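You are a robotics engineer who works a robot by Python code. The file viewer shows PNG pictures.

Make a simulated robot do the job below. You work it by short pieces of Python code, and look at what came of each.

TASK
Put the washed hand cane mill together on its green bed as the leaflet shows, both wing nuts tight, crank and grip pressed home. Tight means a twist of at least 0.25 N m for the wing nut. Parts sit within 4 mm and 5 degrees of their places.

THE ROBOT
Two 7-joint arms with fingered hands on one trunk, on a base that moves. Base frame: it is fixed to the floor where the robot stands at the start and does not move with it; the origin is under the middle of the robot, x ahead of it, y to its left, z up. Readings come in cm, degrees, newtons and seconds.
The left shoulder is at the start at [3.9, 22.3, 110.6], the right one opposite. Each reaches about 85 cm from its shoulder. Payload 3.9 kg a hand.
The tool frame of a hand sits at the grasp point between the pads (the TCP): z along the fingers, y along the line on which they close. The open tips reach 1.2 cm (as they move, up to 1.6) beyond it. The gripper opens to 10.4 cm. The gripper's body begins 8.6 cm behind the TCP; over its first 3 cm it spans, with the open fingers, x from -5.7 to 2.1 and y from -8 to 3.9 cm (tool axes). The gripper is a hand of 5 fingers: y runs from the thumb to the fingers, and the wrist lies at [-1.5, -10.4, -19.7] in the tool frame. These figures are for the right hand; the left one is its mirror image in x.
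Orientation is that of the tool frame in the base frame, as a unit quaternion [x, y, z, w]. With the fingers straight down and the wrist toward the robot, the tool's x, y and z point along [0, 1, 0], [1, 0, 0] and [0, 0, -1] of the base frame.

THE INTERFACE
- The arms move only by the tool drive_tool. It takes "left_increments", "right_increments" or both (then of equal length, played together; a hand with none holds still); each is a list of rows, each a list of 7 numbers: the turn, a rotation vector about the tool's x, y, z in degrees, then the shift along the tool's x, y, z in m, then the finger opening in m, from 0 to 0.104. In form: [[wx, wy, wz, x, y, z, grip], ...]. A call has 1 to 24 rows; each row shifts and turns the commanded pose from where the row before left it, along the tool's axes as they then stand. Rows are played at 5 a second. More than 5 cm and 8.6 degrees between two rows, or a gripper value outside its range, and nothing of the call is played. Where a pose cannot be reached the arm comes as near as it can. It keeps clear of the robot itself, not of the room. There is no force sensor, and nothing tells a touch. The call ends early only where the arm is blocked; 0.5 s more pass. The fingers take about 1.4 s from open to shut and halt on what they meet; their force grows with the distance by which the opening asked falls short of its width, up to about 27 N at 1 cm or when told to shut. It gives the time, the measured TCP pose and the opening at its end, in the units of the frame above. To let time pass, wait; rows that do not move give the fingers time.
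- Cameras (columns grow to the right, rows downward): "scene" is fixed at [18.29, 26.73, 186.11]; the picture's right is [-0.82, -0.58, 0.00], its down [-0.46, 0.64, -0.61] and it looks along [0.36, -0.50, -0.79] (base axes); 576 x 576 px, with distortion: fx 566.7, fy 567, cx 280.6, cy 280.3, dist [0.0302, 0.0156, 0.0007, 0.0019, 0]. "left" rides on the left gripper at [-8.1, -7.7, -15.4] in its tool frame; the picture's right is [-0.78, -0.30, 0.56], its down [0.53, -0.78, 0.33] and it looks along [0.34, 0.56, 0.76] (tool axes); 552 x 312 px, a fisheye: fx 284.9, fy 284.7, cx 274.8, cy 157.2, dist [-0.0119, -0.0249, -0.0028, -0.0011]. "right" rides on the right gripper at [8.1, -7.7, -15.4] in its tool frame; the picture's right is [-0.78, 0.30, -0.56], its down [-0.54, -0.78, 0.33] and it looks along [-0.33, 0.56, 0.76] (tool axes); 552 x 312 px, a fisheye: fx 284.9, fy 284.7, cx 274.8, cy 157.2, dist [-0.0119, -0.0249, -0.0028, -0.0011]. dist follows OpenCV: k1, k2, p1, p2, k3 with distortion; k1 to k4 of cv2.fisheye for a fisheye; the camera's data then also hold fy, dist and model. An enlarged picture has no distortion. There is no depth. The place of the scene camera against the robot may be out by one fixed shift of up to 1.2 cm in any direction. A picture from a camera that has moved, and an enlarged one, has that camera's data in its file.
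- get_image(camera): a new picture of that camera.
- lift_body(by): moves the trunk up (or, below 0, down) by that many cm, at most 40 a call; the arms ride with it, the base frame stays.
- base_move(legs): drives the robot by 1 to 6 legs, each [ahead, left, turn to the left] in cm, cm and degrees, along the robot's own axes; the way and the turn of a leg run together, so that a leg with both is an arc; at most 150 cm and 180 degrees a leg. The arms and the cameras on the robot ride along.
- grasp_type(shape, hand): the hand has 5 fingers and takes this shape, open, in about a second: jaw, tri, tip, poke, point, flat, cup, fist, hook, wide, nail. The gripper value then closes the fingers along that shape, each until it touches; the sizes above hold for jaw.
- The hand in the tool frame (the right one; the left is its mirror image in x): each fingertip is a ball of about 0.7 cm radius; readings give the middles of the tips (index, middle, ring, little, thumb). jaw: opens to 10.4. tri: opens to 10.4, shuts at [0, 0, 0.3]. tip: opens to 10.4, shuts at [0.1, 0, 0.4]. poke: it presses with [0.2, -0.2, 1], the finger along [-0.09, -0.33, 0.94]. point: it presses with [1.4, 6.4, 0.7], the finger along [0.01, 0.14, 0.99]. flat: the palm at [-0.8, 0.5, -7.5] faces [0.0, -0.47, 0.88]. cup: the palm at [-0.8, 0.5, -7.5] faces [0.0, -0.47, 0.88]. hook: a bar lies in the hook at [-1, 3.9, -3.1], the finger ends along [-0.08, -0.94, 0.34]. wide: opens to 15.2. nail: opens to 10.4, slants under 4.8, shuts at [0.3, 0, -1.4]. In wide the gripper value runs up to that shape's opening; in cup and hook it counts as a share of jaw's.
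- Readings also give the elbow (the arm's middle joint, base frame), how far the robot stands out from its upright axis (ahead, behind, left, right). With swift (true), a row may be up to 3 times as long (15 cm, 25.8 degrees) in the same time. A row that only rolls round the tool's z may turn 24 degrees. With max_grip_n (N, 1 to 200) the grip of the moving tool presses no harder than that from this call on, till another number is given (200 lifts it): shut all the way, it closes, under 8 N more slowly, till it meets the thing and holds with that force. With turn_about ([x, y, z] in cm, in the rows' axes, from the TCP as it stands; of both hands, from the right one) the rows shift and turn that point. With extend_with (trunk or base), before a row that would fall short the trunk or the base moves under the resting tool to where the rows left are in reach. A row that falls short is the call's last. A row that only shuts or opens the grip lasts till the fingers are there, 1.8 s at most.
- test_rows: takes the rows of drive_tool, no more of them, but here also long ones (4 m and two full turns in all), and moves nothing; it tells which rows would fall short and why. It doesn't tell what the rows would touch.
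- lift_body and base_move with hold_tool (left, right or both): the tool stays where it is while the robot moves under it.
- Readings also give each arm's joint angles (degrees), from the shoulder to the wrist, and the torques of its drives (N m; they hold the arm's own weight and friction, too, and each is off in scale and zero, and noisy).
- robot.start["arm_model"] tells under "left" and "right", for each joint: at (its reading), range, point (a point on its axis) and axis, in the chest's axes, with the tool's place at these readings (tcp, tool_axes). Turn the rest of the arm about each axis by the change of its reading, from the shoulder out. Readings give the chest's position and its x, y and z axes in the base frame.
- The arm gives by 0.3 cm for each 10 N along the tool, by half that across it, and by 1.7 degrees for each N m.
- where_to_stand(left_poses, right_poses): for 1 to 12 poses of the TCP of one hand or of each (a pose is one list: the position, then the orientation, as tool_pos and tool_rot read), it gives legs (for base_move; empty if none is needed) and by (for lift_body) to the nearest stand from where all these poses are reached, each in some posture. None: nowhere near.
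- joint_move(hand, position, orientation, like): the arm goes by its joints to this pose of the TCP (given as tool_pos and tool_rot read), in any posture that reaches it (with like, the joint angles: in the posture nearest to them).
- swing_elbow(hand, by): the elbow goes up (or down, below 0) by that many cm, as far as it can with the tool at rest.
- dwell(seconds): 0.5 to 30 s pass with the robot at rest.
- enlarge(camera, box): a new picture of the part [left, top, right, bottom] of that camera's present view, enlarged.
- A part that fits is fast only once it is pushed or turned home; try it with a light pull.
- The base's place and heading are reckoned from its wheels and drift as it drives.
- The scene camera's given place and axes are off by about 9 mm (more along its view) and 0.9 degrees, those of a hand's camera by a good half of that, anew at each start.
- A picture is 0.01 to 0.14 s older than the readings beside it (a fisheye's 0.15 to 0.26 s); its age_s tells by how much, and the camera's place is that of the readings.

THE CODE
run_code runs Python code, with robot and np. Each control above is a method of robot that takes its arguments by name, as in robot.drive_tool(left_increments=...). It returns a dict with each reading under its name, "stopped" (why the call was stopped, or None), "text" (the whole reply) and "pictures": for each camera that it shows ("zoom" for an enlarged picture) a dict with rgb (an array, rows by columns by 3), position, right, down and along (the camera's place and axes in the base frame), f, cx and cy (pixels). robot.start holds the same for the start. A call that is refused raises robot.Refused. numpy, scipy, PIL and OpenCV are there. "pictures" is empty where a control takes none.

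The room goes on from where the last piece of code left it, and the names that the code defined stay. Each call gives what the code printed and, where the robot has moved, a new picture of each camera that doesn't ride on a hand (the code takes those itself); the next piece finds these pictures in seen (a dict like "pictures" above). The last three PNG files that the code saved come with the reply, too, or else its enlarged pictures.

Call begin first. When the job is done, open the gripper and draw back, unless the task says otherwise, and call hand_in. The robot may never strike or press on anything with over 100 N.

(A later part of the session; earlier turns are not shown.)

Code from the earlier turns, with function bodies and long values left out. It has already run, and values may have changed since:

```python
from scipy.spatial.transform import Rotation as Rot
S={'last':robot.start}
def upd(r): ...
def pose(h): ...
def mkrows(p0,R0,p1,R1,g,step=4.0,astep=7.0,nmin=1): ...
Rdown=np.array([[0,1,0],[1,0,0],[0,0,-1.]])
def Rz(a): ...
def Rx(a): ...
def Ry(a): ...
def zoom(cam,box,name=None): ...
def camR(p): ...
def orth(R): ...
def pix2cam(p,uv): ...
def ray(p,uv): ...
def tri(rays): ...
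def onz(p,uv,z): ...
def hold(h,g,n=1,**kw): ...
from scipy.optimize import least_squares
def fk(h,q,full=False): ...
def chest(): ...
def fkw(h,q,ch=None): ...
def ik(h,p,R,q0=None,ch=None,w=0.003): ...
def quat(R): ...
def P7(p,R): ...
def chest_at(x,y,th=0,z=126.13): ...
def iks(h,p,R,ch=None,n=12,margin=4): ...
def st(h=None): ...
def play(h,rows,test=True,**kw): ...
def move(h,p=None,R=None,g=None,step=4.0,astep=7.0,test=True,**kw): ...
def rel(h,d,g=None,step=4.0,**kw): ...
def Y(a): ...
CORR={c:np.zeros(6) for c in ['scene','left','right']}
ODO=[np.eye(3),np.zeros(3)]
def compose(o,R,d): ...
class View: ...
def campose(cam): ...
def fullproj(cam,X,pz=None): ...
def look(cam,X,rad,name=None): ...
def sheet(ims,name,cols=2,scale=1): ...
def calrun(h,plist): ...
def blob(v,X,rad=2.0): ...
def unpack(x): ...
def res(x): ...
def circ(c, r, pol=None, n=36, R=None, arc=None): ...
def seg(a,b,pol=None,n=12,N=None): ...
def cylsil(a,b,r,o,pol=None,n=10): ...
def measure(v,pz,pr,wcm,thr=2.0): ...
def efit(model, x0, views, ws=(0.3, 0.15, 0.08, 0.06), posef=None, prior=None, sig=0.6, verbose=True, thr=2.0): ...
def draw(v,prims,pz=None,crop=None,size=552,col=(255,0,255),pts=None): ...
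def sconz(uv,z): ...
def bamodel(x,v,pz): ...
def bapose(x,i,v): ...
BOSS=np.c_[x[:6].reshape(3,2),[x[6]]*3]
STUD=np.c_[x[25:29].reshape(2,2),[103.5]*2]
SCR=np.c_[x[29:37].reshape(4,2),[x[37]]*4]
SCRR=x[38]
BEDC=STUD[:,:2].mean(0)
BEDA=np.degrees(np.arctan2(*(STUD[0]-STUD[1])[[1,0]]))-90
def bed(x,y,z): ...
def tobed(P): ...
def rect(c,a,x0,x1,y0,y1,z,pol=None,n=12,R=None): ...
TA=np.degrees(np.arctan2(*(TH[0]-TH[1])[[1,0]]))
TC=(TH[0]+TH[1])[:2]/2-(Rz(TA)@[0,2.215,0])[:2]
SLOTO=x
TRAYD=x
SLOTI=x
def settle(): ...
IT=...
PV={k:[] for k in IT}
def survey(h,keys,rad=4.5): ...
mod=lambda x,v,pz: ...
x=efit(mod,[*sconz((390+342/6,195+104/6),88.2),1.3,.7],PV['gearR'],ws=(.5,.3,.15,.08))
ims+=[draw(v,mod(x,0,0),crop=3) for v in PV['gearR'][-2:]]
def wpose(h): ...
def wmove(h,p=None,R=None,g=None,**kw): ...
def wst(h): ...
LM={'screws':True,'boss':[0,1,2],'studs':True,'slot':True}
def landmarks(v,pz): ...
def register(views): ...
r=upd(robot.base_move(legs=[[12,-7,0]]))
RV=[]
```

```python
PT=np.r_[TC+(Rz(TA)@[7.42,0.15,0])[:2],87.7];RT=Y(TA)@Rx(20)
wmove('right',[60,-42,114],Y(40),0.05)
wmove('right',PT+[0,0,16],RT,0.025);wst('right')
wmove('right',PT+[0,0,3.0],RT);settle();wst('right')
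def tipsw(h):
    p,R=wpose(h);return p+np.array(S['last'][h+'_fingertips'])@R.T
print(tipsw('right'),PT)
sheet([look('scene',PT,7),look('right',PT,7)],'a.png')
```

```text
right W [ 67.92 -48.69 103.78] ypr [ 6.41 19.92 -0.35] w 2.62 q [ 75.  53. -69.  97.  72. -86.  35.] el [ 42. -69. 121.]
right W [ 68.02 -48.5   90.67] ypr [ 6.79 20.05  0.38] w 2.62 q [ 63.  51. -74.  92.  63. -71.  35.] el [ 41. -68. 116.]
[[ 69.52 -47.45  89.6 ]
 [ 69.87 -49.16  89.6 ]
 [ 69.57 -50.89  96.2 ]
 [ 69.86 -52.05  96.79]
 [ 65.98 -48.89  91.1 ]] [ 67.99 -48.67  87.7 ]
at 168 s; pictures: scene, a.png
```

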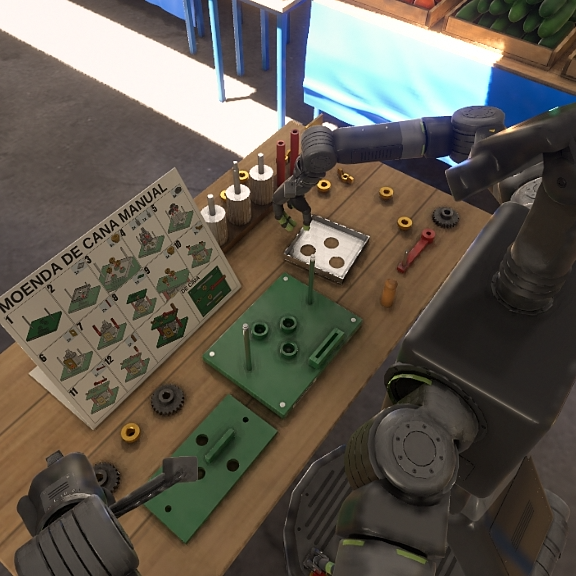

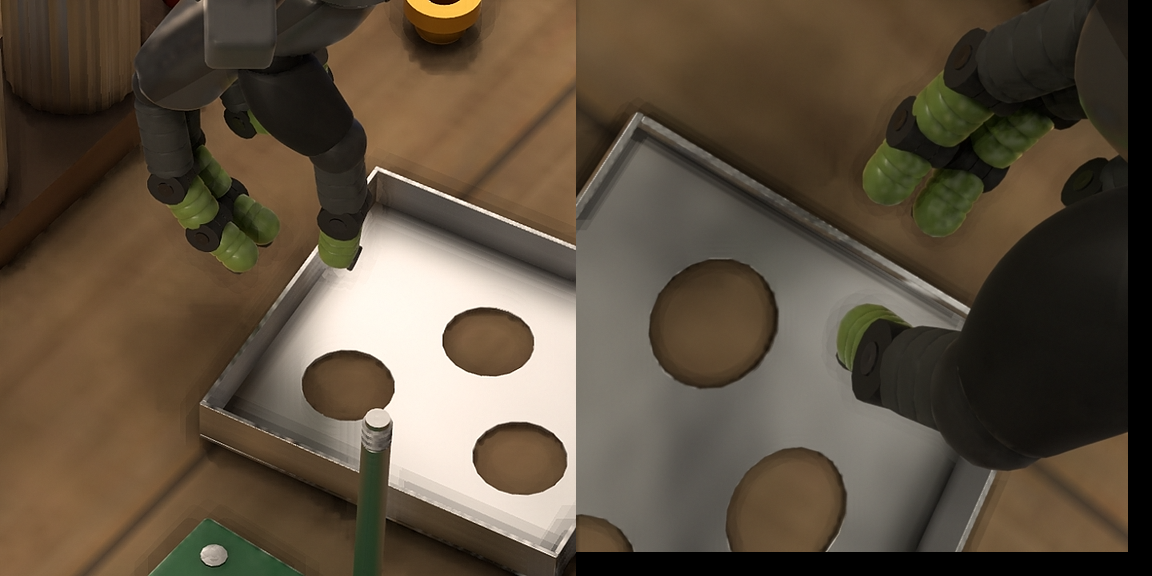

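```python
wmove('right',PT+[0,0,0.4],RT,0.016,step=1.0)
hold('right',0.012)
wmove('right',PT,RT,step=1.0)
r=hold('right',0.0,2);print(r['right_grip_width'],r['right_fingertips']);wst('right')
settle();a=[look('scene',[*TC,87],10),look('right',[*TC,87],8)]
wmove('right',PT+[0,0,2.5],RT,step=0.6);settle();r=settle();print(r['right_grip_width'],r['right_fingertips']);wst('right')
a+=[look('scene',[*TC,88],10),look('right',[*TC,88],8)]
sheet(a,'a.png')
```

```text
0.01 [[1.1, 0.35, 0.28], [-0.64, 0.63, 0.37], [-2.38, -0.71, -5.93], [-3.63, -0.69, -6.48], [0.06, -0.68, 0.19]]
right W [ 67.89 -48.48  87.69] ypr [ 6.28 20.02 -0.62] w 0.01 q [ 60.  49. -75.  90.  60. -68.  36.] el [ 41. -67. 115.]
0.01 [[0.7, 0.43, 0.34], [-0.73, 0.47, 0.3], [-2.45, -0.4, -6.51], [-3.6, -0.62, -7.11], [0.16, -0.54, 0.31]]
right W [ 67.9  -48.68  90.24] ypr [ 7.13 20.05  0.44] w 0.01 q [ 62.  51. -74.  92.  63. -70.  34.] el [ 41. -68. 116.]
at 174 s; pictures: scene, a.png
```

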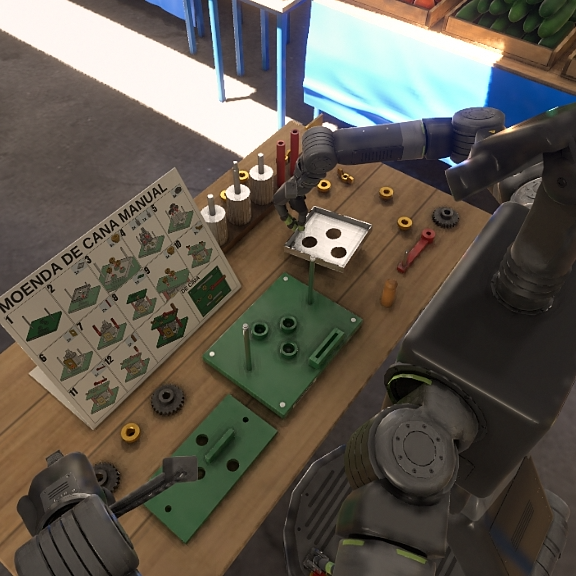

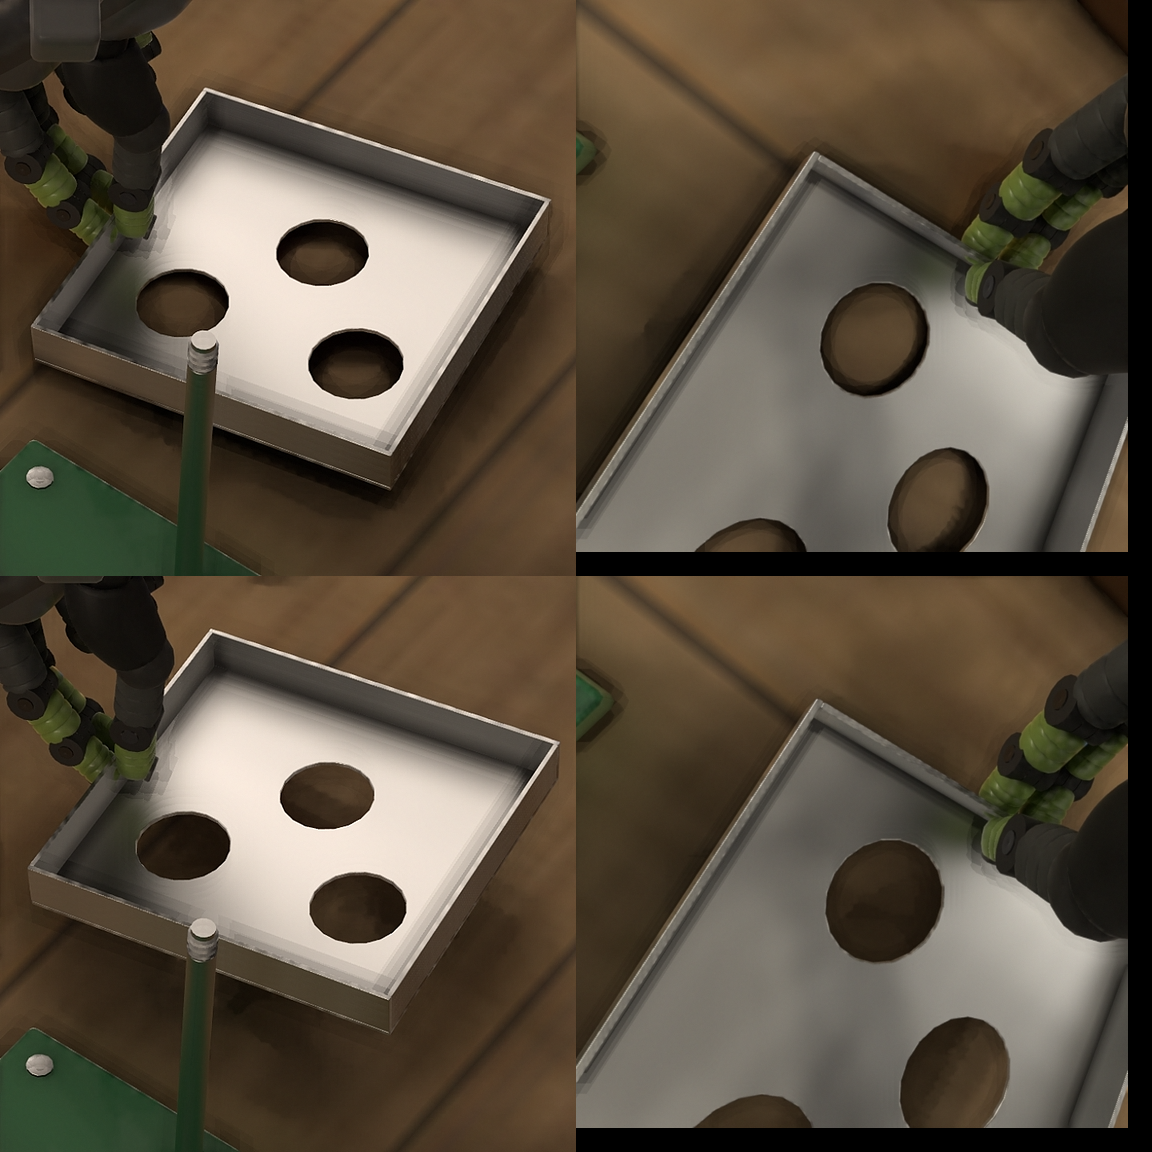

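```python
def RV3(r): return Rot.from_rotvec(np.radians(r)).as_matrix()
def fitpart(part,o0,R0,views,ws=(.4,.2,.1,.06),lm=False,sd_rot=(20,20,20),sd_pos=3,verbose=True,groups=None,thr=2.0):
    # views of one camera taken at one rest share one deviation
    cams=sorted(set((v.cam,v.t) for v in views));gi=[cams.index((v.cam,v.t)) for v in views]
    sg=np.array([[.06]*6 if c!='scene' else [.04,.04,.04,.015,.015,.015] for c,_ in cams])
    pf=lambda x,i,v:v.pose(x[6+6*gi[i]:12+6*gi[i]])
    def mod(x,v,pz):
        pr=part(o0+x[:3],RV3(x[3:6])@R0,pz[0]) if not getattr(v,'lmonly',False) else []
        return pr+(landmarks(v,pz) if lm else [])
    pri=lambda x:np.r_[x[:3]/sd_pos,x[3:6]/np.array(sd_rot),(x[6:].reshape(-1,6)/sg).ravel()]
    x=efit(mod,np.zeros(6+6*len(cams)),views,ws,pf,pri,verbose=verbose,thr=thr)
    for i,v in enumerate(views): v.d=x[6+6*gi[i]:12+6*gi[i]].copy()
    o,R=o0+x[:3],RV3(x[3:6])@R0
    if verbose: print(' part',o,'ypr',Rot.from_matrix(R).as_euler('ZYX',degrees=True),'sd',efit.sd[:6])
    return o,R
def show(part,o,R,views,name='a.png',crop=1.5,cols=2):
    sheet([draw(v,part(o,R,v.pose()[0]),crop=crop) for v in views],name,cols)
HB=np.array([[-3.705,2.215,0],[3.705,2.215,0],[0,-2.495,0]])
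def tray(o,R,cam):   # origin: top face of the floor
    return [circ(o+R@h,1.8,('B',-1),36,R) for h in HB]+rect(o,0,*TRAYD[:4],1.97,('B',1),20,R)
def pickpts(v,uvs,Ps,o0,R0):
    f=lambda x:np.ravel([vv.proj(o0+x[:3]+RV3(x[3:])@R0@np.array(P))-uv for vv,uv,P in zip(v,uvs,Ps)])
    x=least_squares(lambda x:np.r_[f(x),x*.01],np.zeros(6)).x;return o0+x[:3],RV3(x[3:])@R0
x0,x1,y0,y1=TRAYD[:4]
o,R=pickpts([a[2]]*4+[a[3]]*2,[(211,54),(559,165),(390,421),(28,291),(241,123),(309,324)],[(x1,y0,1.97),(x0,y0,1.97),(x0,y1,1.97),(x1,y1,1.97),(x1,y1,1.97),HB[1]],np.r_[TC,89],Rz(TA))
o,R=fitpart(tray,o,R,a[2:],ws=(.25,.15,.08));show(tray,o,R,a[2:],crop=1.1)
def grab(h,o,R):
    p,T=wpose(h);return T.T@(o-p),T.T@R
def held(h,gr):
    p,T=wpose(h);return p+T@gr[0],T@gr[1]
def toolfor(gr,o,R):
    T=R@gr[1].T;return np.array(o,float)-T@gr[0],T
GR=grab('right',o,R);print(GR)
```

```text
fit n 270 inl 0.83 med px 0.32
 part [ 60.39 -49.77  89.37] ypr [ 5.85  5.63 -0.67] sd [0.04 0.05 0.05 0.05 0.06 0.05]
(array([-0.18, -6.84,  3.42]), array([[-0.02,  1.  ,  0.02],
       [ 0.97,  0.02, -0.25],
       [-0.25,  0.01, -0.97]]))
at 174 s; pictures: a.png
```

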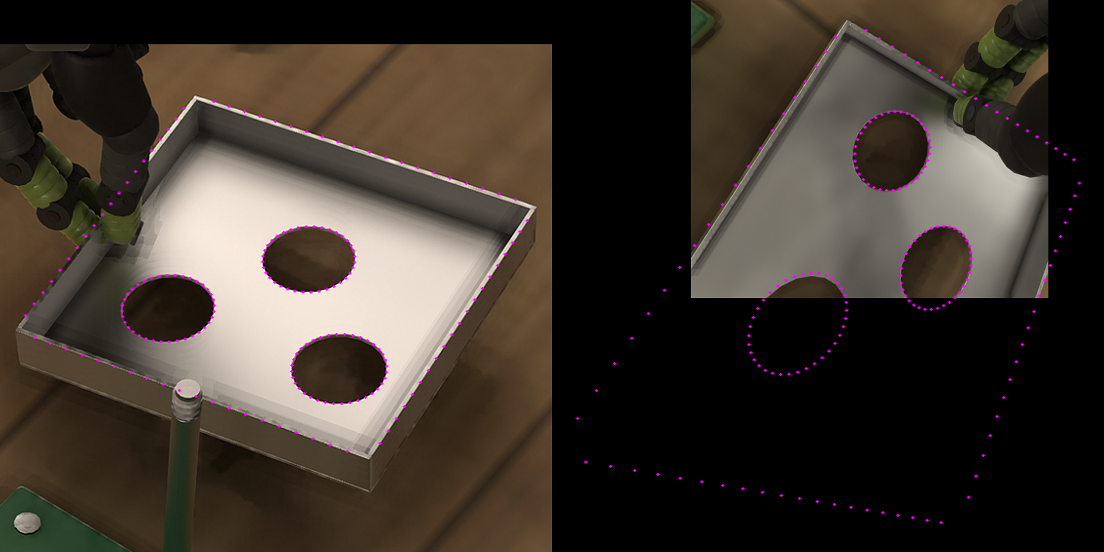

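```python
def put(h,gr,o,R,**kw):
    p,T=toolfor(gr,o,R);return wmove(h,p,T,**kw)
RB=Rz(BEDA)
put('right',GR,[*TC,106.5],Rz(TA),step=2.0)
put('right',GR,bed(0,0,106.5),RB,step=2.0);settle()
o,R=held('right',GR);a=[look('scene',o,10),look('right',o,9)]
o,R=fitpart(tray,o,R,a,ws=(.4,.25,.15,.08));GR=grab('right',o,R);print(GR,tobed(o));wst('right')
show(tray,o,R,a,crop=1.1)
```

```text
fit n 286 inl 0.85 med px 0.24
 part [ 54.51 -23.68 106.78] ypr [-1.85  1.18  1.09] sd [0.04 0.04 0.05 0.05 0.06 0.04]
(array([ 0.02, -7.  ,  3.1 ]), array([[-0.03,  1.  , -0.01],
       [ 0.97,  0.03, -0.22],
       [-0.22, -0.02, -0.97]])) [[ -0.27   0.03 106.78]]
right W [ 62.06 -23.72 108.09] ypr [ 0.12 14.06  0.59] w 0.01 q [  82.   22.  -73.  108.   63. -101.   79.] el [ 52. -54. 122.]
at 181 s; pictures: scene, a.png
```

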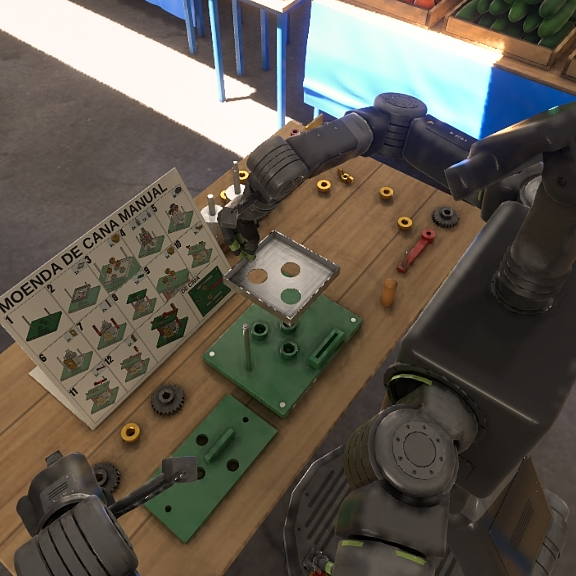

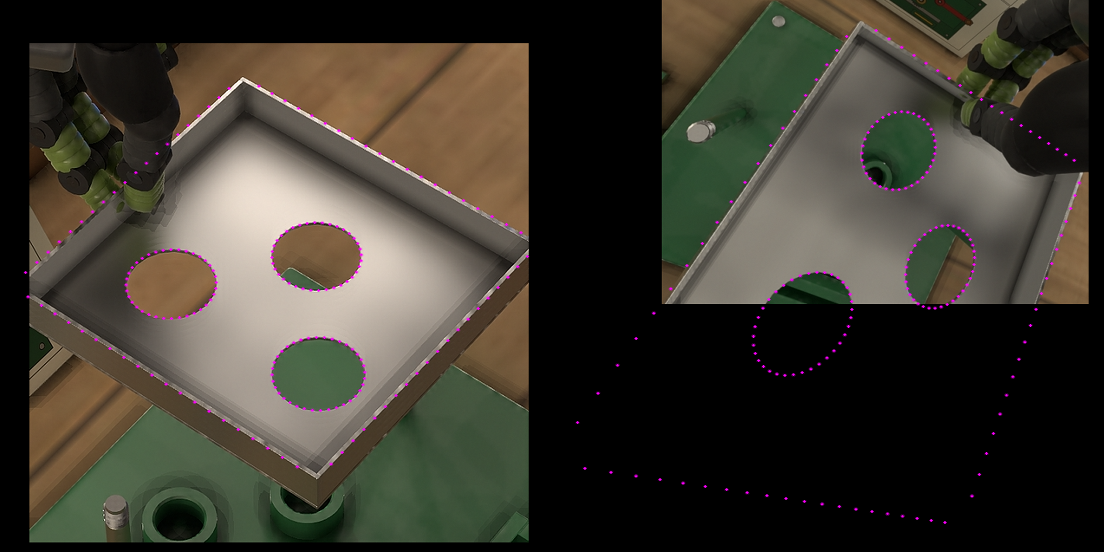

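```python
put('right',GR,bed(0,0,97),RB,step=1.5)
put('right',GR,bed(0,0,91.0),RB,step=1.0)
LM['boss']=[]
for it in range(2):
    settle();o,R=held('right',GR);a=[look('scene',o,15),look('scene',o,7),look('right',o+[2,2,0],11)]
    o,R=fitpart(tray,o,R,a,ws=(.3,.15,.08),lm=True);GR=grab('right',o,R);print(tobed(o),[v.d for v in a[1:]])
    if it==0: put('right',GR,bed(0,0,90.0),RB,step=0.5)
wst('right')
sheet([draw(v,tray(o,R,0)+landmarks(v,v.pose())) for v in a],'a.png',3)
```

```text
fit n 781 inl 0.91 med px 0.28
 part [ 54.82 -23.77  90.98] ypr [-2.78 -0.07 -2.1 ] sd [0.01 0.01 0.02 0.06 0.06 0.03]
[[ 0.04 -0.05 90.98]] [array([ 0.02, -0.  , -0.02, -0.  , -0.  , -0.01]), array([ 0.04,  0.09,  0.07, -0.02,  0.03, -0.07])]
fit n 766 inl 0.94 med px 0.27
 part [ 54.78 -23.73  89.92] ypr [-1.3  -0.17 -0.04] sd [0.01 0.01 0.02 0.05 0.06 0.03]
[[-0.01 -0.02 89.92]] [array([ 0.01, -0.  , -0.04, -0.  , -0.  , -0.01]), array([ 0.11,  0.05, -0.01, -0.  ,  0.02, -0.  ])]
right W [ 62.42 -23.64  91.54] ypr [ 1.72 12.64  1.83] w 0.05 q [ 66.  24. -86. 104.  44. -84.  80.] el [ 49. -56. 114.]
at 186 s; pictures: scene, a.png
```

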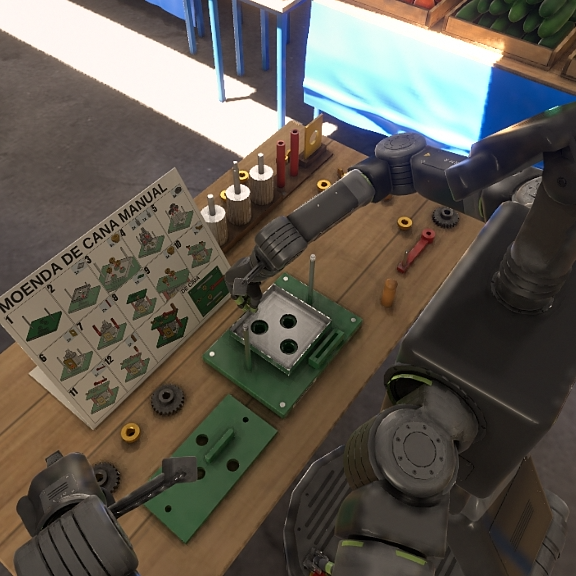

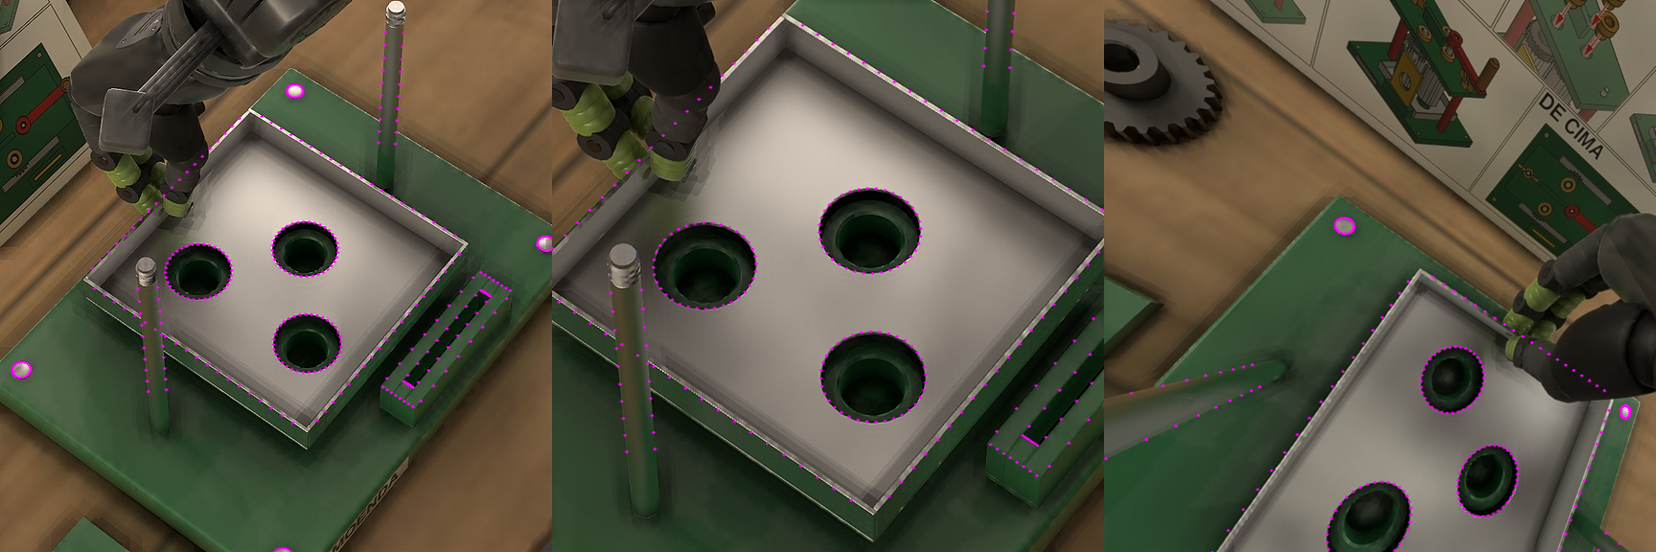

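```python
for z in (89.0,88.25):
    put('right',GR,bed(0,0,z),RB,step=0.3)
    settle();o,R=held('right',GR);a=[look('scene',o,15),look('scene',o,7),look('right',o+[2,2,0],11)]
    o,R=fitpart(tray,o,R,a,ws=(.3,.15,.08),lm=True);GR=grab('right',o,R);print(tobed(o))
    if abs(o[2]-z)>0.25: break
sheet([draw(v,tray(o,R,0)) for v in a],'a.png',3)
```

```text
fit n 768 inl 0.85 med px 0.27
 part [ 54.76 -23.68  89.12] ypr [-1.43  0.05  0.8 ] sd [0.01 0.01 0.02 0.05 0.06 0.04]
[[-0.03  0.04 89.12]]
fit n 730 inl 0.87 med px 0.29
 part [ 54.74 -23.74  88.22] ypr [-1.38  0.37  0.32] sd [0.01 0.01 0.02 0.06 0.06 0.04]
[[-0.05 -0.02 88.22]]
at 190 s; pictures: scene, a.png
```

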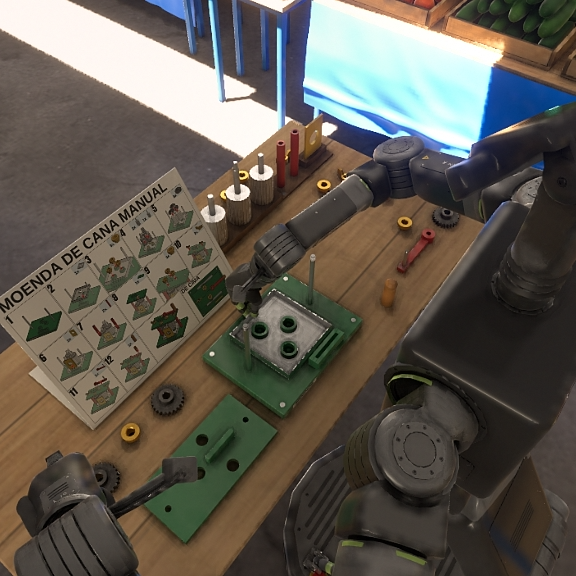

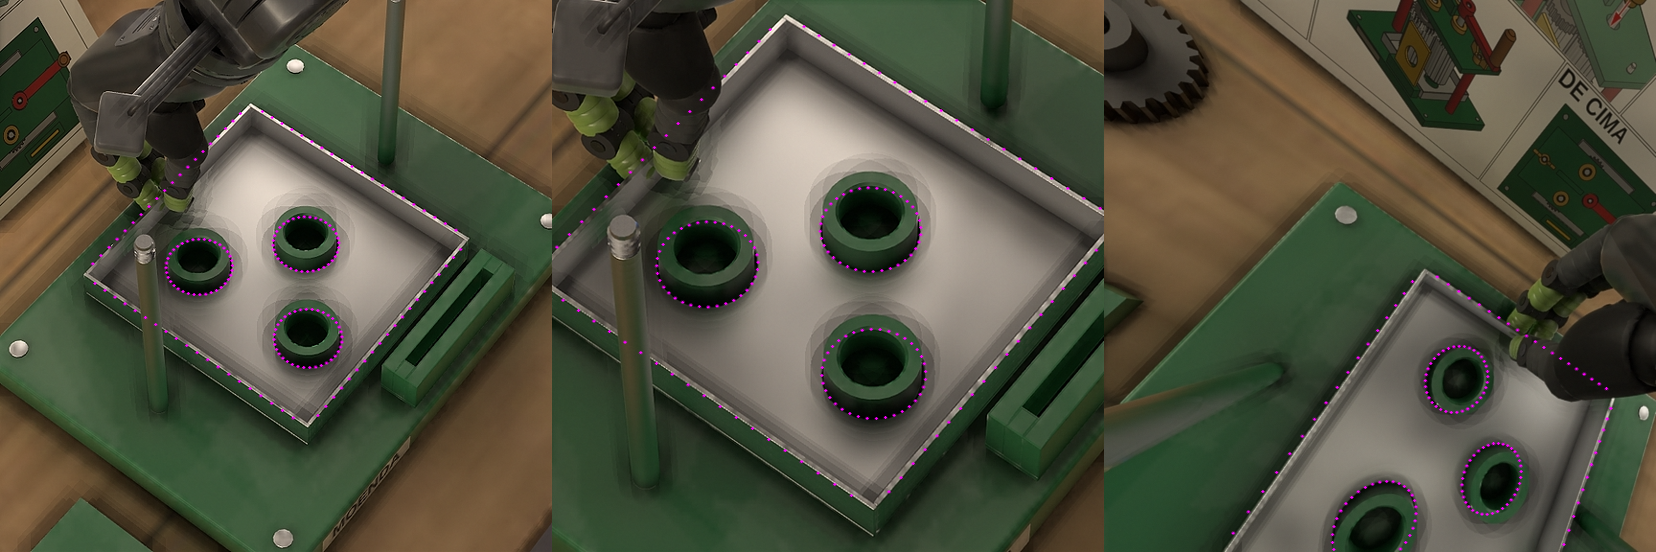

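```python
hold('right',0.008);hold('right',0.016,2)
rel('right',[0,0,4],step=1.0);rel('right',[0,0,18],step=3.0)
wmove('right',[56,-36,114],Y(45),0.055);settle()
LM['boss']=[0,1,2]
a=[look('scene',bed(0,0,89),15),look('right',bed(0,0,89),14)]
o,R=fitpart(tray,bed(0,0,88.15),RB,a,ws=(.2,.1,.08),lm=True);print(tobed(o));TRAYP=(o,R)
sheet([draw(v,tray(o,R,0)) for v in a],'a.png',3)
```

```text
fit n 882 inl 0.87 med px 0.26
 part [ 54.73 -23.8   88.12] ypr [-1.71  0.16  0.39] sd [0.01 0.01 0.01 0.1  0.09 0.05]
[[-0.05 -0.08 88.12]]
at 198 s; pictures: scene, a.png
```

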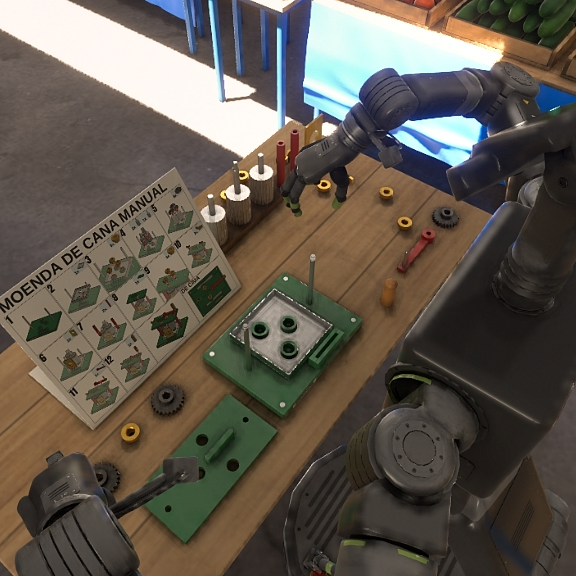

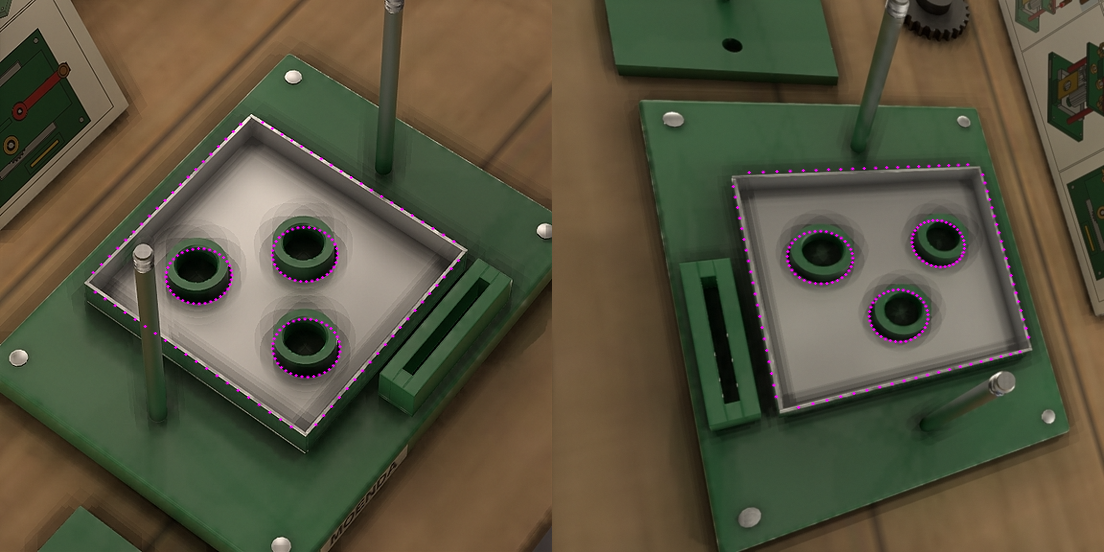

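```python
v=look('scene',IT['b3'],3);v2=look('scene',sconz((130,432),88.1),3)
mod=lambda x,v,pz:[circ([x[0],x[1],88.08],x[2],('Y',1)),circ([x[0],x[1],88.08],x[3],None),circ([x[0],x[1],88.08-x[4]],x[2],('Y',1),arc='near'),circ([x[0],x[1],86.0],x[5],('Y',1),arc='near')]
ims=[]
for vv,k in [(PV['b1'][-1],'b1'),(v,'b3')]:
    X=IT[k]
    y=efit(lambda x,v,pz:[circ([x[0],x[1],88.08],1.65,('L',1))],X[:2],[vv],ws=(.5,.3,.15,.08))
    x=efit(mod,[*y,1.65,.88,.85,.9],[vv],ws=(.2,.1,.08));print(x);ims.append(draw(vv,mod(x,0,0),crop=1.5))
sheet(ims,'a.png')
def caps(a,b,r,n=None):
    a=np.array(a,float);b=np.array(b,float);n=n or int(np.linalg.norm(b-a)/0.6)+2
    return [[*(a+(b-a)*t),r] for t in np.linspace(0,1,n)]
def handsph(h,g,shape='tri'):
    w=g/2+.7;s=[]
    s+=caps([0,-w,.3],[0,-w-1.0,-1.7],.85)+caps([0,-w-1,-1.7],[0,-3.3-.25*w,-5],1.05)+caps([0,-3.3-.25*w,-5.5],[0,-3,-9],1.7)
    fx={'tri':[.85,-.85],'tip':[0.],'jaw':[.6,-1.1,-2.8,-4.3]}[shape]
    for x_ in fx: s+=caps([x_,w,.35],[x_,w+1.3,-1],.8)+caps([x_,w+1.3,-1],[x_-.2,2.6+.7*w,-3.5],.85)+caps([x_-.2,2.6+.7*w,-3.5],[x_,3,-8.5],.9)
    for x_ in {'tri':[-2.6,-4.0],'tip':[-.9,-2.6,-4.0],'jaw':[]}[shape]: s+=caps([x_,-.7,-5.8],[x_,-.3,-3.8],.75)+caps([x_,-.3,-3.8],[x_,2.4,-3.5],.8)+caps([x_,2.4,-3.5],[x_-.2,2.4,-8.5],.85)
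    for x_ in [.3,-1.7,-3.9]: s+=caps([x_,2.2,-8.8],[x_*.7-.4,-5,-13],1.8)
    s+=caps([-1.5,-6,-14.8],[-1.5,-10.4,-19.7],3.6)+[[-1.5,-10.4,-19.7,4.8]]+caps([8.5,-8.4,-16.3],[8.9,-9,-17.2],2.4)+caps([0,-9,-18.5],[8.5,-8.7,-17],1.0)
    s=np.array(s)
    if h=='left': s[:,0]*=-1
    return s
OBST={}
def cyl(k,xy,r,z0,z1): OBST[k]=('c',np.array(xy[:2],float),r,z0,z1)
def box(k,c,R,hs): OBST[k]=('b',np.array(c,float),R,np.array(hs,float))
def sdf(ob,P):
    if ob[0]=='c': d=np.c_[np.linalg.norm(P[:,:2]-ob[1],axis=1)-ob[2],np.maximum(ob[3]-P[:,2],P[:,2]-ob[4])]
    else: d=np.abs((P-ob[1])@ob[2])-ob[3]
    return np.linalg.norm(np.maximum(d,0),axis=1)+np.minimum(d.max(1),0)
def clear(h,p,R,g,shape='tri',skip=(),n=3):
    s=handsph(h,g,shape);P=np.array(p)+s[:,:3]@R.T;out=[]
    for k,ob in OBST.items():
        if k in skip: continue
        d=sdf(ob,P)-s[:,3];i=d.argmin();out.append((round(float(d[i]),1),k,tuple(s[i,:3].round(0).tolist())))
    return sorted(out)[:n]
cyl('stud0',STUD[0],.5,88,103.6);cyl('stud1',STUD[1],.5,88,103.6)
# leaflet plane from its corners
A=sconz((95,429),86.2);B=sconz((241,288),86.2);print(A,B)
for k in range(3):
    for yaw in (-10,0,15,30,45): print(k,yaw,clear('right',[*BOSS[k][:2],90.1],Y(yaw),5,n=2))
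```

```text
fit n 36 inl 1.00 med px 0.08
fit n 110 inl 0.97 med px 0.08
[ 49.66 -66.5    1.65   0.87   0.9    1.02]
fit n 32 inl 0.97 med px 0.06
fit n 105 inl 0.96 med px 0.12
[ 72.38 -66.03   1.65   0.87   0.9    1.03]
[71.01 12.16 86.2 ] [ 69.68 -29.2   86.2 ]
0 -10 [(5.7, 'stud0', (0.0, 2.0, -9.0)), (6.0, 'stud1', (-4.0, 2.0, -9.0))]
0 0 [(5.3, 'stud0', (0.0, 2.0, -9.0)), (6.2, 'stud1', (-4.0, 2.0, -9.0))]
0 15 [(4.4, 'stud0', (1.0, 4.0, -1.0)), (6.8, 'stud1', (-4.0, 1.0, -9.0))]
0 30 [(3.3, 'stud0', (1.0, 5.0, -4.0)), (6.7, 'stud1', (-3.0, -2.0, -12.0))]
0 45 [(2.5, 'stud0', (1.0, 5.0, -4.0)), (5.6, 'stud1', (-2.0, -6.0, -15.0))]
1 -10 [(2.0, 'stud0', (8.0, -8.0, -16.0)), (6.8, 'stud1', (-4.0, -1.0, -11.0))]
1 0 [(2.9, 'stud0', (8.0, -8.0, -16.0)), (6.5, 'stud1', (-3.0, -3.0, -12.0))]
1 15 [(4.8, 'stud0', (8.0, -8.0, -16.0)), (5.2, 'stud1', (-2.0, -6.0, -15.0))]
1 30 [(3.7, 'stud1', (-2.0, -7.0, -16.0)), (6.1, 'stud0', (0.0, 2.0, -9.0))]
1 45 [(2.4, 'stud1', (-2.0, -8.0, -17.0)), (5.5, 'stud0', (0.0, 2.0, -9.0))]
2 -10 [(1.3, 'stud1', (-4.0, 2.0, -9.0)), (5.3, 'stud0', (8.0, -8.0, -16.0))]
2 0 [(1.6, 'stud1', (-4.0, 0.0, -10.0)), (7.1, 'stud0', (8.0, -8.0, -16.0))]
2 15 [(1.5, 'stud1', (-3.0, -2.0, -11.0)), (9.5, 'stud0', (0.0, 2.0, -9.0))]
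2 30 [(0.8, 'stud1', (-3.0, -3.0, -12.0)), (8.7, 'stud0', (1.0, 4.0, -1.0))]
2 45 [(-0.2, 'stud1', (-3.0, -5.0, -13.0)), (7.6, 'stud0', (1.0, 5.0, -4.0))]
at 198 s; pictures: a.png
```

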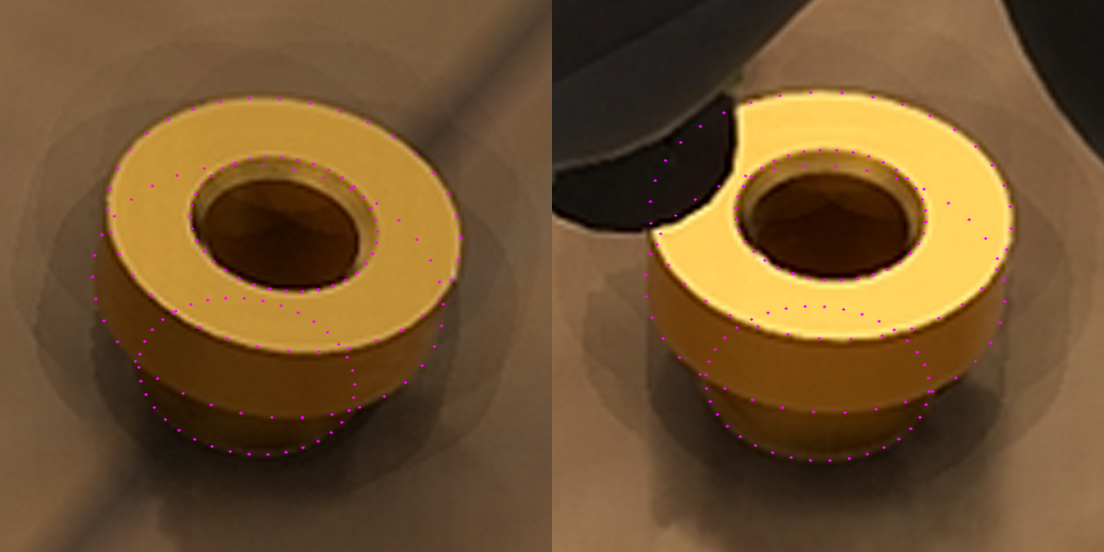

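```python
def bush(o,R,cam):   # origin: middle of the top face
    return [circ(o,1.65,('L',1),48,R),circ(o,0.87,('L',-1),32,R),circ(o-R[:,2]*.9,1.65,('Y',1),48,R,arc='near')]
I3=np.eye(3)
def locate(part,o,views,R=I3,ws=(.5,.3,.15,.08),**kw): return fitpart(part,np.array(o,float),R,views,ws,sd_rot=kw.pop('sd_rot',(.01,.01,.01)),**kw)
def shut(h,n,g=0.0):
    r=hold(h,g,2,max_grip_n=n);print('grip',r[h+'_grip_width'],r[h+'_fingertips']);return r
h='right';X=np.array([49.66,-66.48,88.08])
wmove(h,[56,-55,110],Y(45),0.052)
wmove(h,X+[0,0,4],Y(45));settle()
a=[look(h,X,3),look('scene',X,3)]
o,R=locate(bush,X,a);wst(h)
show(bush,o,R,a,crop=3)
```

```text
fit n 202 inl 0.98 med px 0.12
 part [ 49.64 -66.38  88.26] ypr [0. 0. 0.] sd [0.04 0.05 0.05 0.01 0.01 0.01]
right W [ 49.72 -66.81  92.05] ypr [45.05 -0.06  0.15] w 5.2 q [ 52. 100. -84. 106. 128. -34. -67.] el [ 18. -77. 128.]
at 202 s; pictures: scene, a.png
```

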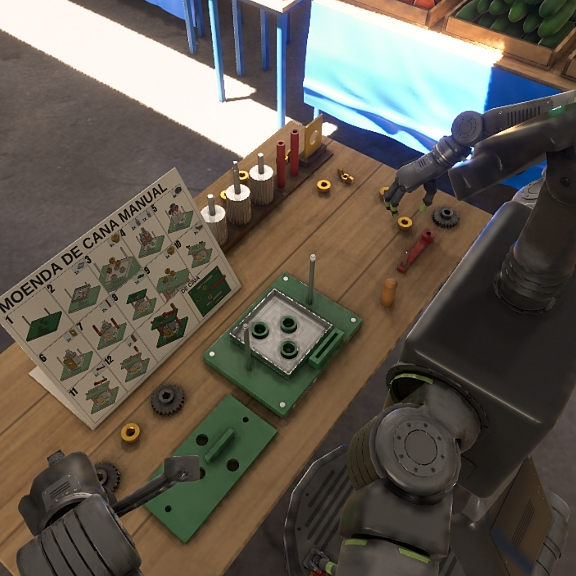

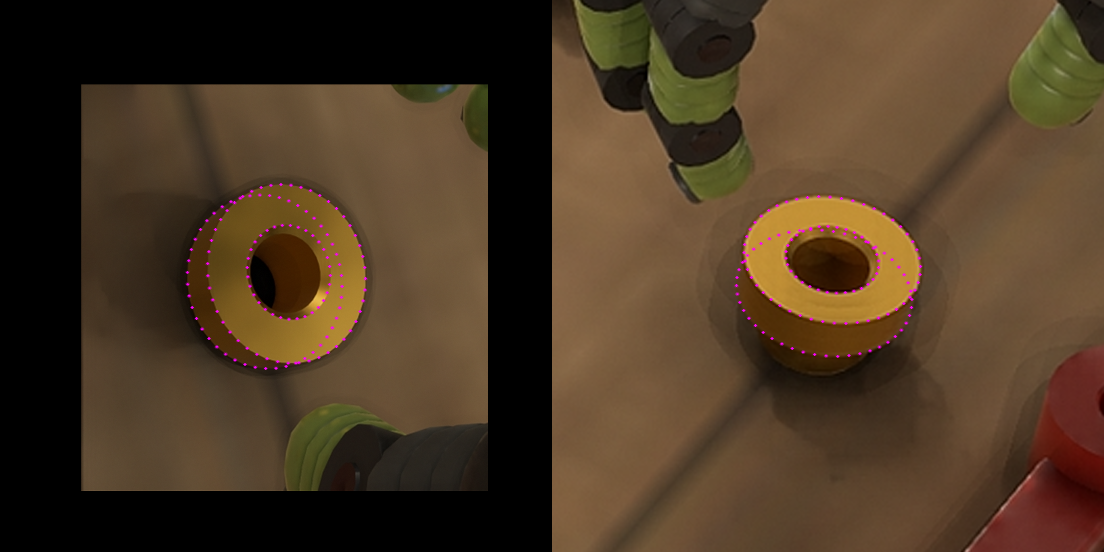

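```python
wmove(h,[o[0],o[1],88.02],Y(45),step=1.0);wst(h)
shut(h,10)
rel(h,[0,0,5],step=1.0);settle()
p,T=wpose(h);X=p+T@[0,0,-.1];a=[look(h,X,3),look('scene',X,3)]
o,R=fitpart(bush,X,I3,a,ws=(.5,.3,.15,.08),sd_rot=(10,10,.01));GR=grab(h,o,R);print(GR,S['last']['right_fingertips'])
show(bush,o,R,a,crop=2.5)
```

```text
right W [ 49.36 -66.05  88.06] ypr [45.05 -0.06  0.15] w 5.2 q [ 50.  96. -89. 104. 131. -28. -72.] el [ 20. -77. 127.]
grip 2.65 [[0.75, 1.73, 0.37], [-0.87, 1.97, 0.37], [-2.53, -0.68, -5.75], [-3.6, -0.74, -6.4], [0.15, -2.22, 0.32]]
fit n 161 inl 0.89 med px 0.19
 part [ 49.66 -66.5   93.14] ypr [0.02 2.2  1.02] sd [0.04 0.05 0.05 0.16 0.15 0.01]
(array([-0.31, -0.01, -0.19]), array([[-0.71,  0.71, -0.04],
       [ 0.71,  0.71,  0.02],
       [ 0.04, -0.02, -1.  ]])) [[0.92, 1.52, 0.4], [-0.87, 1.97, 0.37], [-2.51, -0.48, -6.44], [-3.72, -0.61, -7.0], [-0.01, -2.25, 0.22]]
at 208 s; pictures: scene, a.png
```

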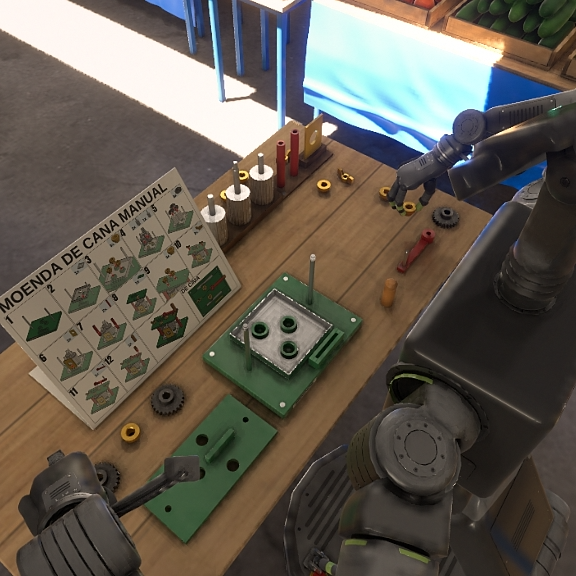

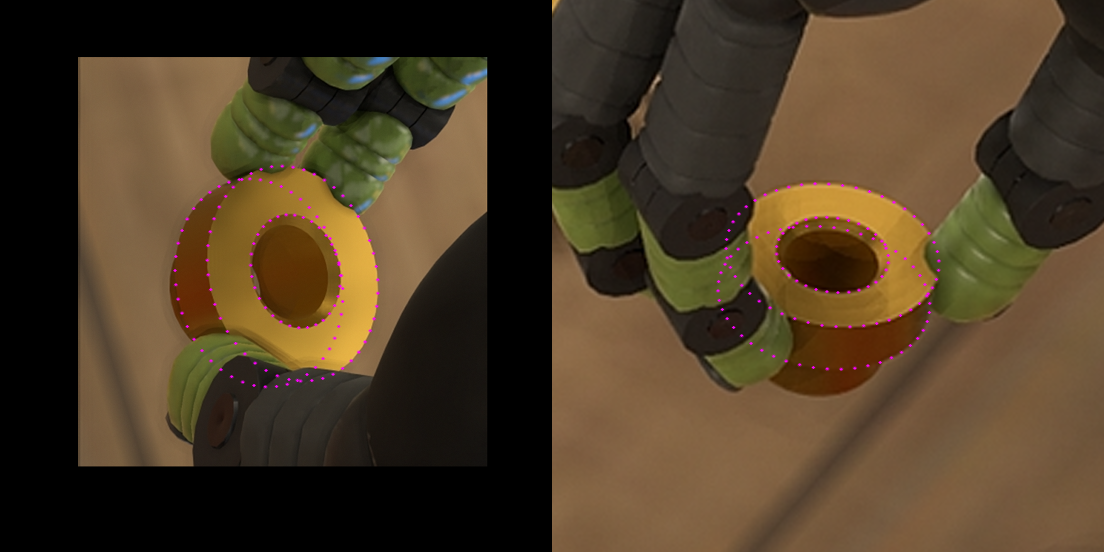

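```python
def bush(o,R,cam):
    return [circ(o,1.65,None,48,R),circ(o,0.87,('L',-1),32,R),circ(o-R[:,2]*.9,1.65,None,48,R,arc='near')]
def alignR(a,b):
    v=np.cross(a,b);s=np.linalg.norm(v);return np.eye(3) if s<1e-9 else Rot.from_rotvec(v/s*np.arctan2(s,a@b)).as_matrix()
def axtool(gr,o,T0):
    T=alignR(T0@gr[1][:,2],np.array([0,0,1.]))@T0;return np.array(o,float)-T@gr[0],T
def putax(h,gr,o,T0,**kw):
    p,T=axtool(gr,o,T0);return wmove(h,p,T,**kw)
def tilt(R): return np.degrees(R[:2,2])
def occl(h,v,prims,g,shape='tri',pad=0.0):
    # drop edge points hidden behind the hand model
    p,T=wpose(h);s=handsph(h,g,shape);C=p+s[:,:3]@T.T;o=v.pose()[0]
    keep=np.linalg.norm(C-o,axis=1)>6;C=C[keep];r=s[keep,3]+pad
    for pr in prims:
        D=pr['P']-o;L=np.linalg.norm(D,axis=1);D=D/L[:,None];t=D@(C-o).T
        d2=((C-o)**2).sum(1)[None]-t**2;pr['mask']=~((d2<r**2)&(t<L[:,None]+.3)).any(1)
    return prims
def see(h,part,gr,rad=3,wide=None,cams=None,lm=True,sd_rot=(6,6,.01),ws=(.35,.2,.1,.06),off=(0,0,0),name='a.png',crop=2.5):
    settle();o,R=held(h,gr);vs=[look(c,o+off,rad) for c in (cams or [h,'scene'])];a=list(vs)
    if wide is not None:
        for c in (cams or [h,'scene']):
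            if c!='scene':
                w=look(c,wide[0],wide[1]);w.lmonly=True;a.append(w)
    o,R=fitpart(part,o,R,a,ws=ws,lm=lm,sd_rot=sd_rot,verbose=False);g2=grab(h,o,R)
    print('n',efit.n,'inl %.2f'%efit.inl,'bed',tobed(o)[0],'tilt',tilt(R),'sd',efit.sd[:3],'in hand',g2[0],'dev',a[0].d)
    sheet([draw(v,part(o,R,v.pose()[0]),crop=crop) for v in vs],name,3);see.views=a;see.pose=(o,R)
    return g2
wmove(h,[56,-52,108],Y(30))
print(tobed(BOSS))
K=1;T0=Y(15)
putax(h,GR,[*BOSS[K][:2],108],T0)
putax(h,GR,[*BOSS[K][:2],97],T0,step=3)
putax(h,GR,[*BOSS[K][:2],92.6],T0,step=1)
LM['boss']=[0,1,2]
GR=see(h,bush,GR,rad=4,wide=(bed(-3,2,89),9))
sheet([draw(v,landmarks(v,v.pose())) for v in see.views],'b.png',3)
```

```text
[[-3.71  2.22 89.37]
 [ 3.7   2.21 89.37]
 [-0.01 -2.49 89.37]]
n 378 inl 0.74 bed [ 3.46  1.91 92.62] tilt [-0.89 -0.72] sd [0.01 0.01 0.02] in hand [-0.47 -0.2  -0.02] dev [ 0.05  0.11  0.09  0.   -0.02  0.02]
at 216 s; pictures: scene, a.png, b.png
```

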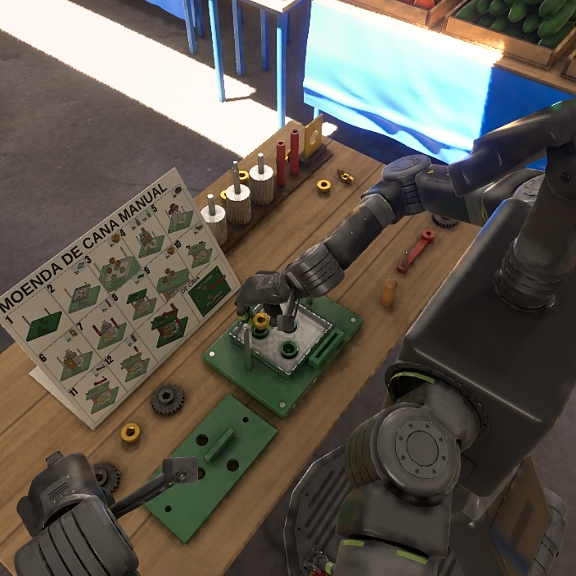

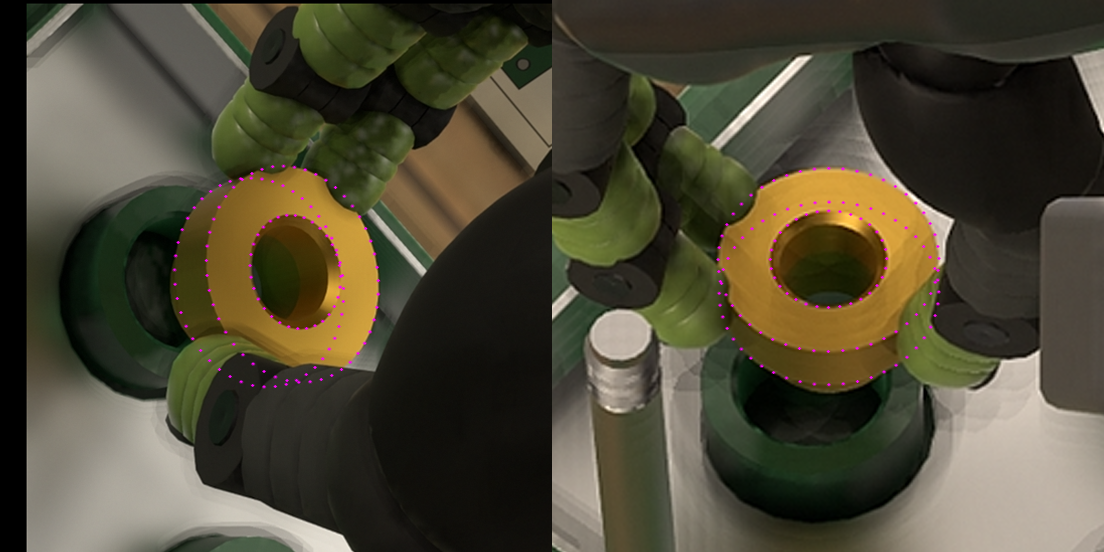

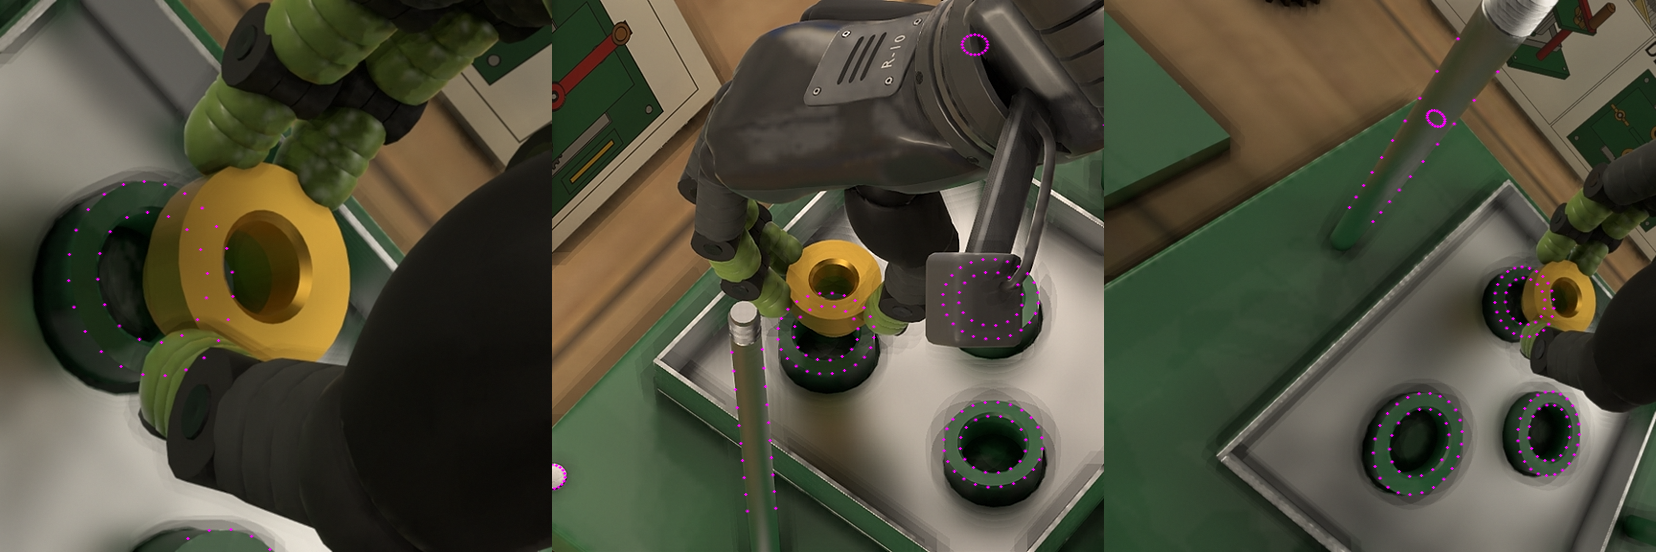

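```python
def servo(h,part,gr,target,T0,tol=0.04,n=4,step=0.5,**kw):
    for i in range(n):
        putax(h,gr,target,T0,step=step);gr=see(h,part,gr,**kw);o,R=see.pose
        if np.linalg.norm((o-target)[:2])<tol and np.abs(tilt(R)).max()<1.2: break
    return gr
GR=servo(h,bush,GR,np.r_[BOSS[K][:2],91.85],T0,rad=4,wide=(bed(-3,2,89),9))
```

```text
n 383 inl 0.75 bed [ 3.66  2.24 91.89] tilt [-0.13 -0.18] sd [0.01 0.01 0.02] in hand [-0.49 -0.24  0.1 ] dev [ 0.15  0.14 -0.04 -0.06  0.02 -0.03]
n 379 inl 0.74 bed [ 3.61  2.19 91.92] tilt [0.27 0.18] sd [0.01 0.01 0.02] in hand [-0.53 -0.07  0.08] dev [ 0.07  0.03  0.11 -0.01 -0.01  0.03]
n 384 inl 0.76 bed [ 3.73  2.28 91.83] tilt [-0.16 -0.09] sd [0.01 0.01 0.02] in hand [-0.47 -0.17 -0.  ] dev [ 0.07  0.08  0.08 -0.03  0.    0.03]
n 385 inl 0.75 bed [ 3.68  2.22 91.86] tilt [-0.1   0.07] sd [0.01 0.01 0.02] in hand [-0.57 -0.1  -0.04] dev [ 0.14  0.13  0.04 -0.04  0.03 -0.01]
at 220 s; pictures: scene, a.png
```

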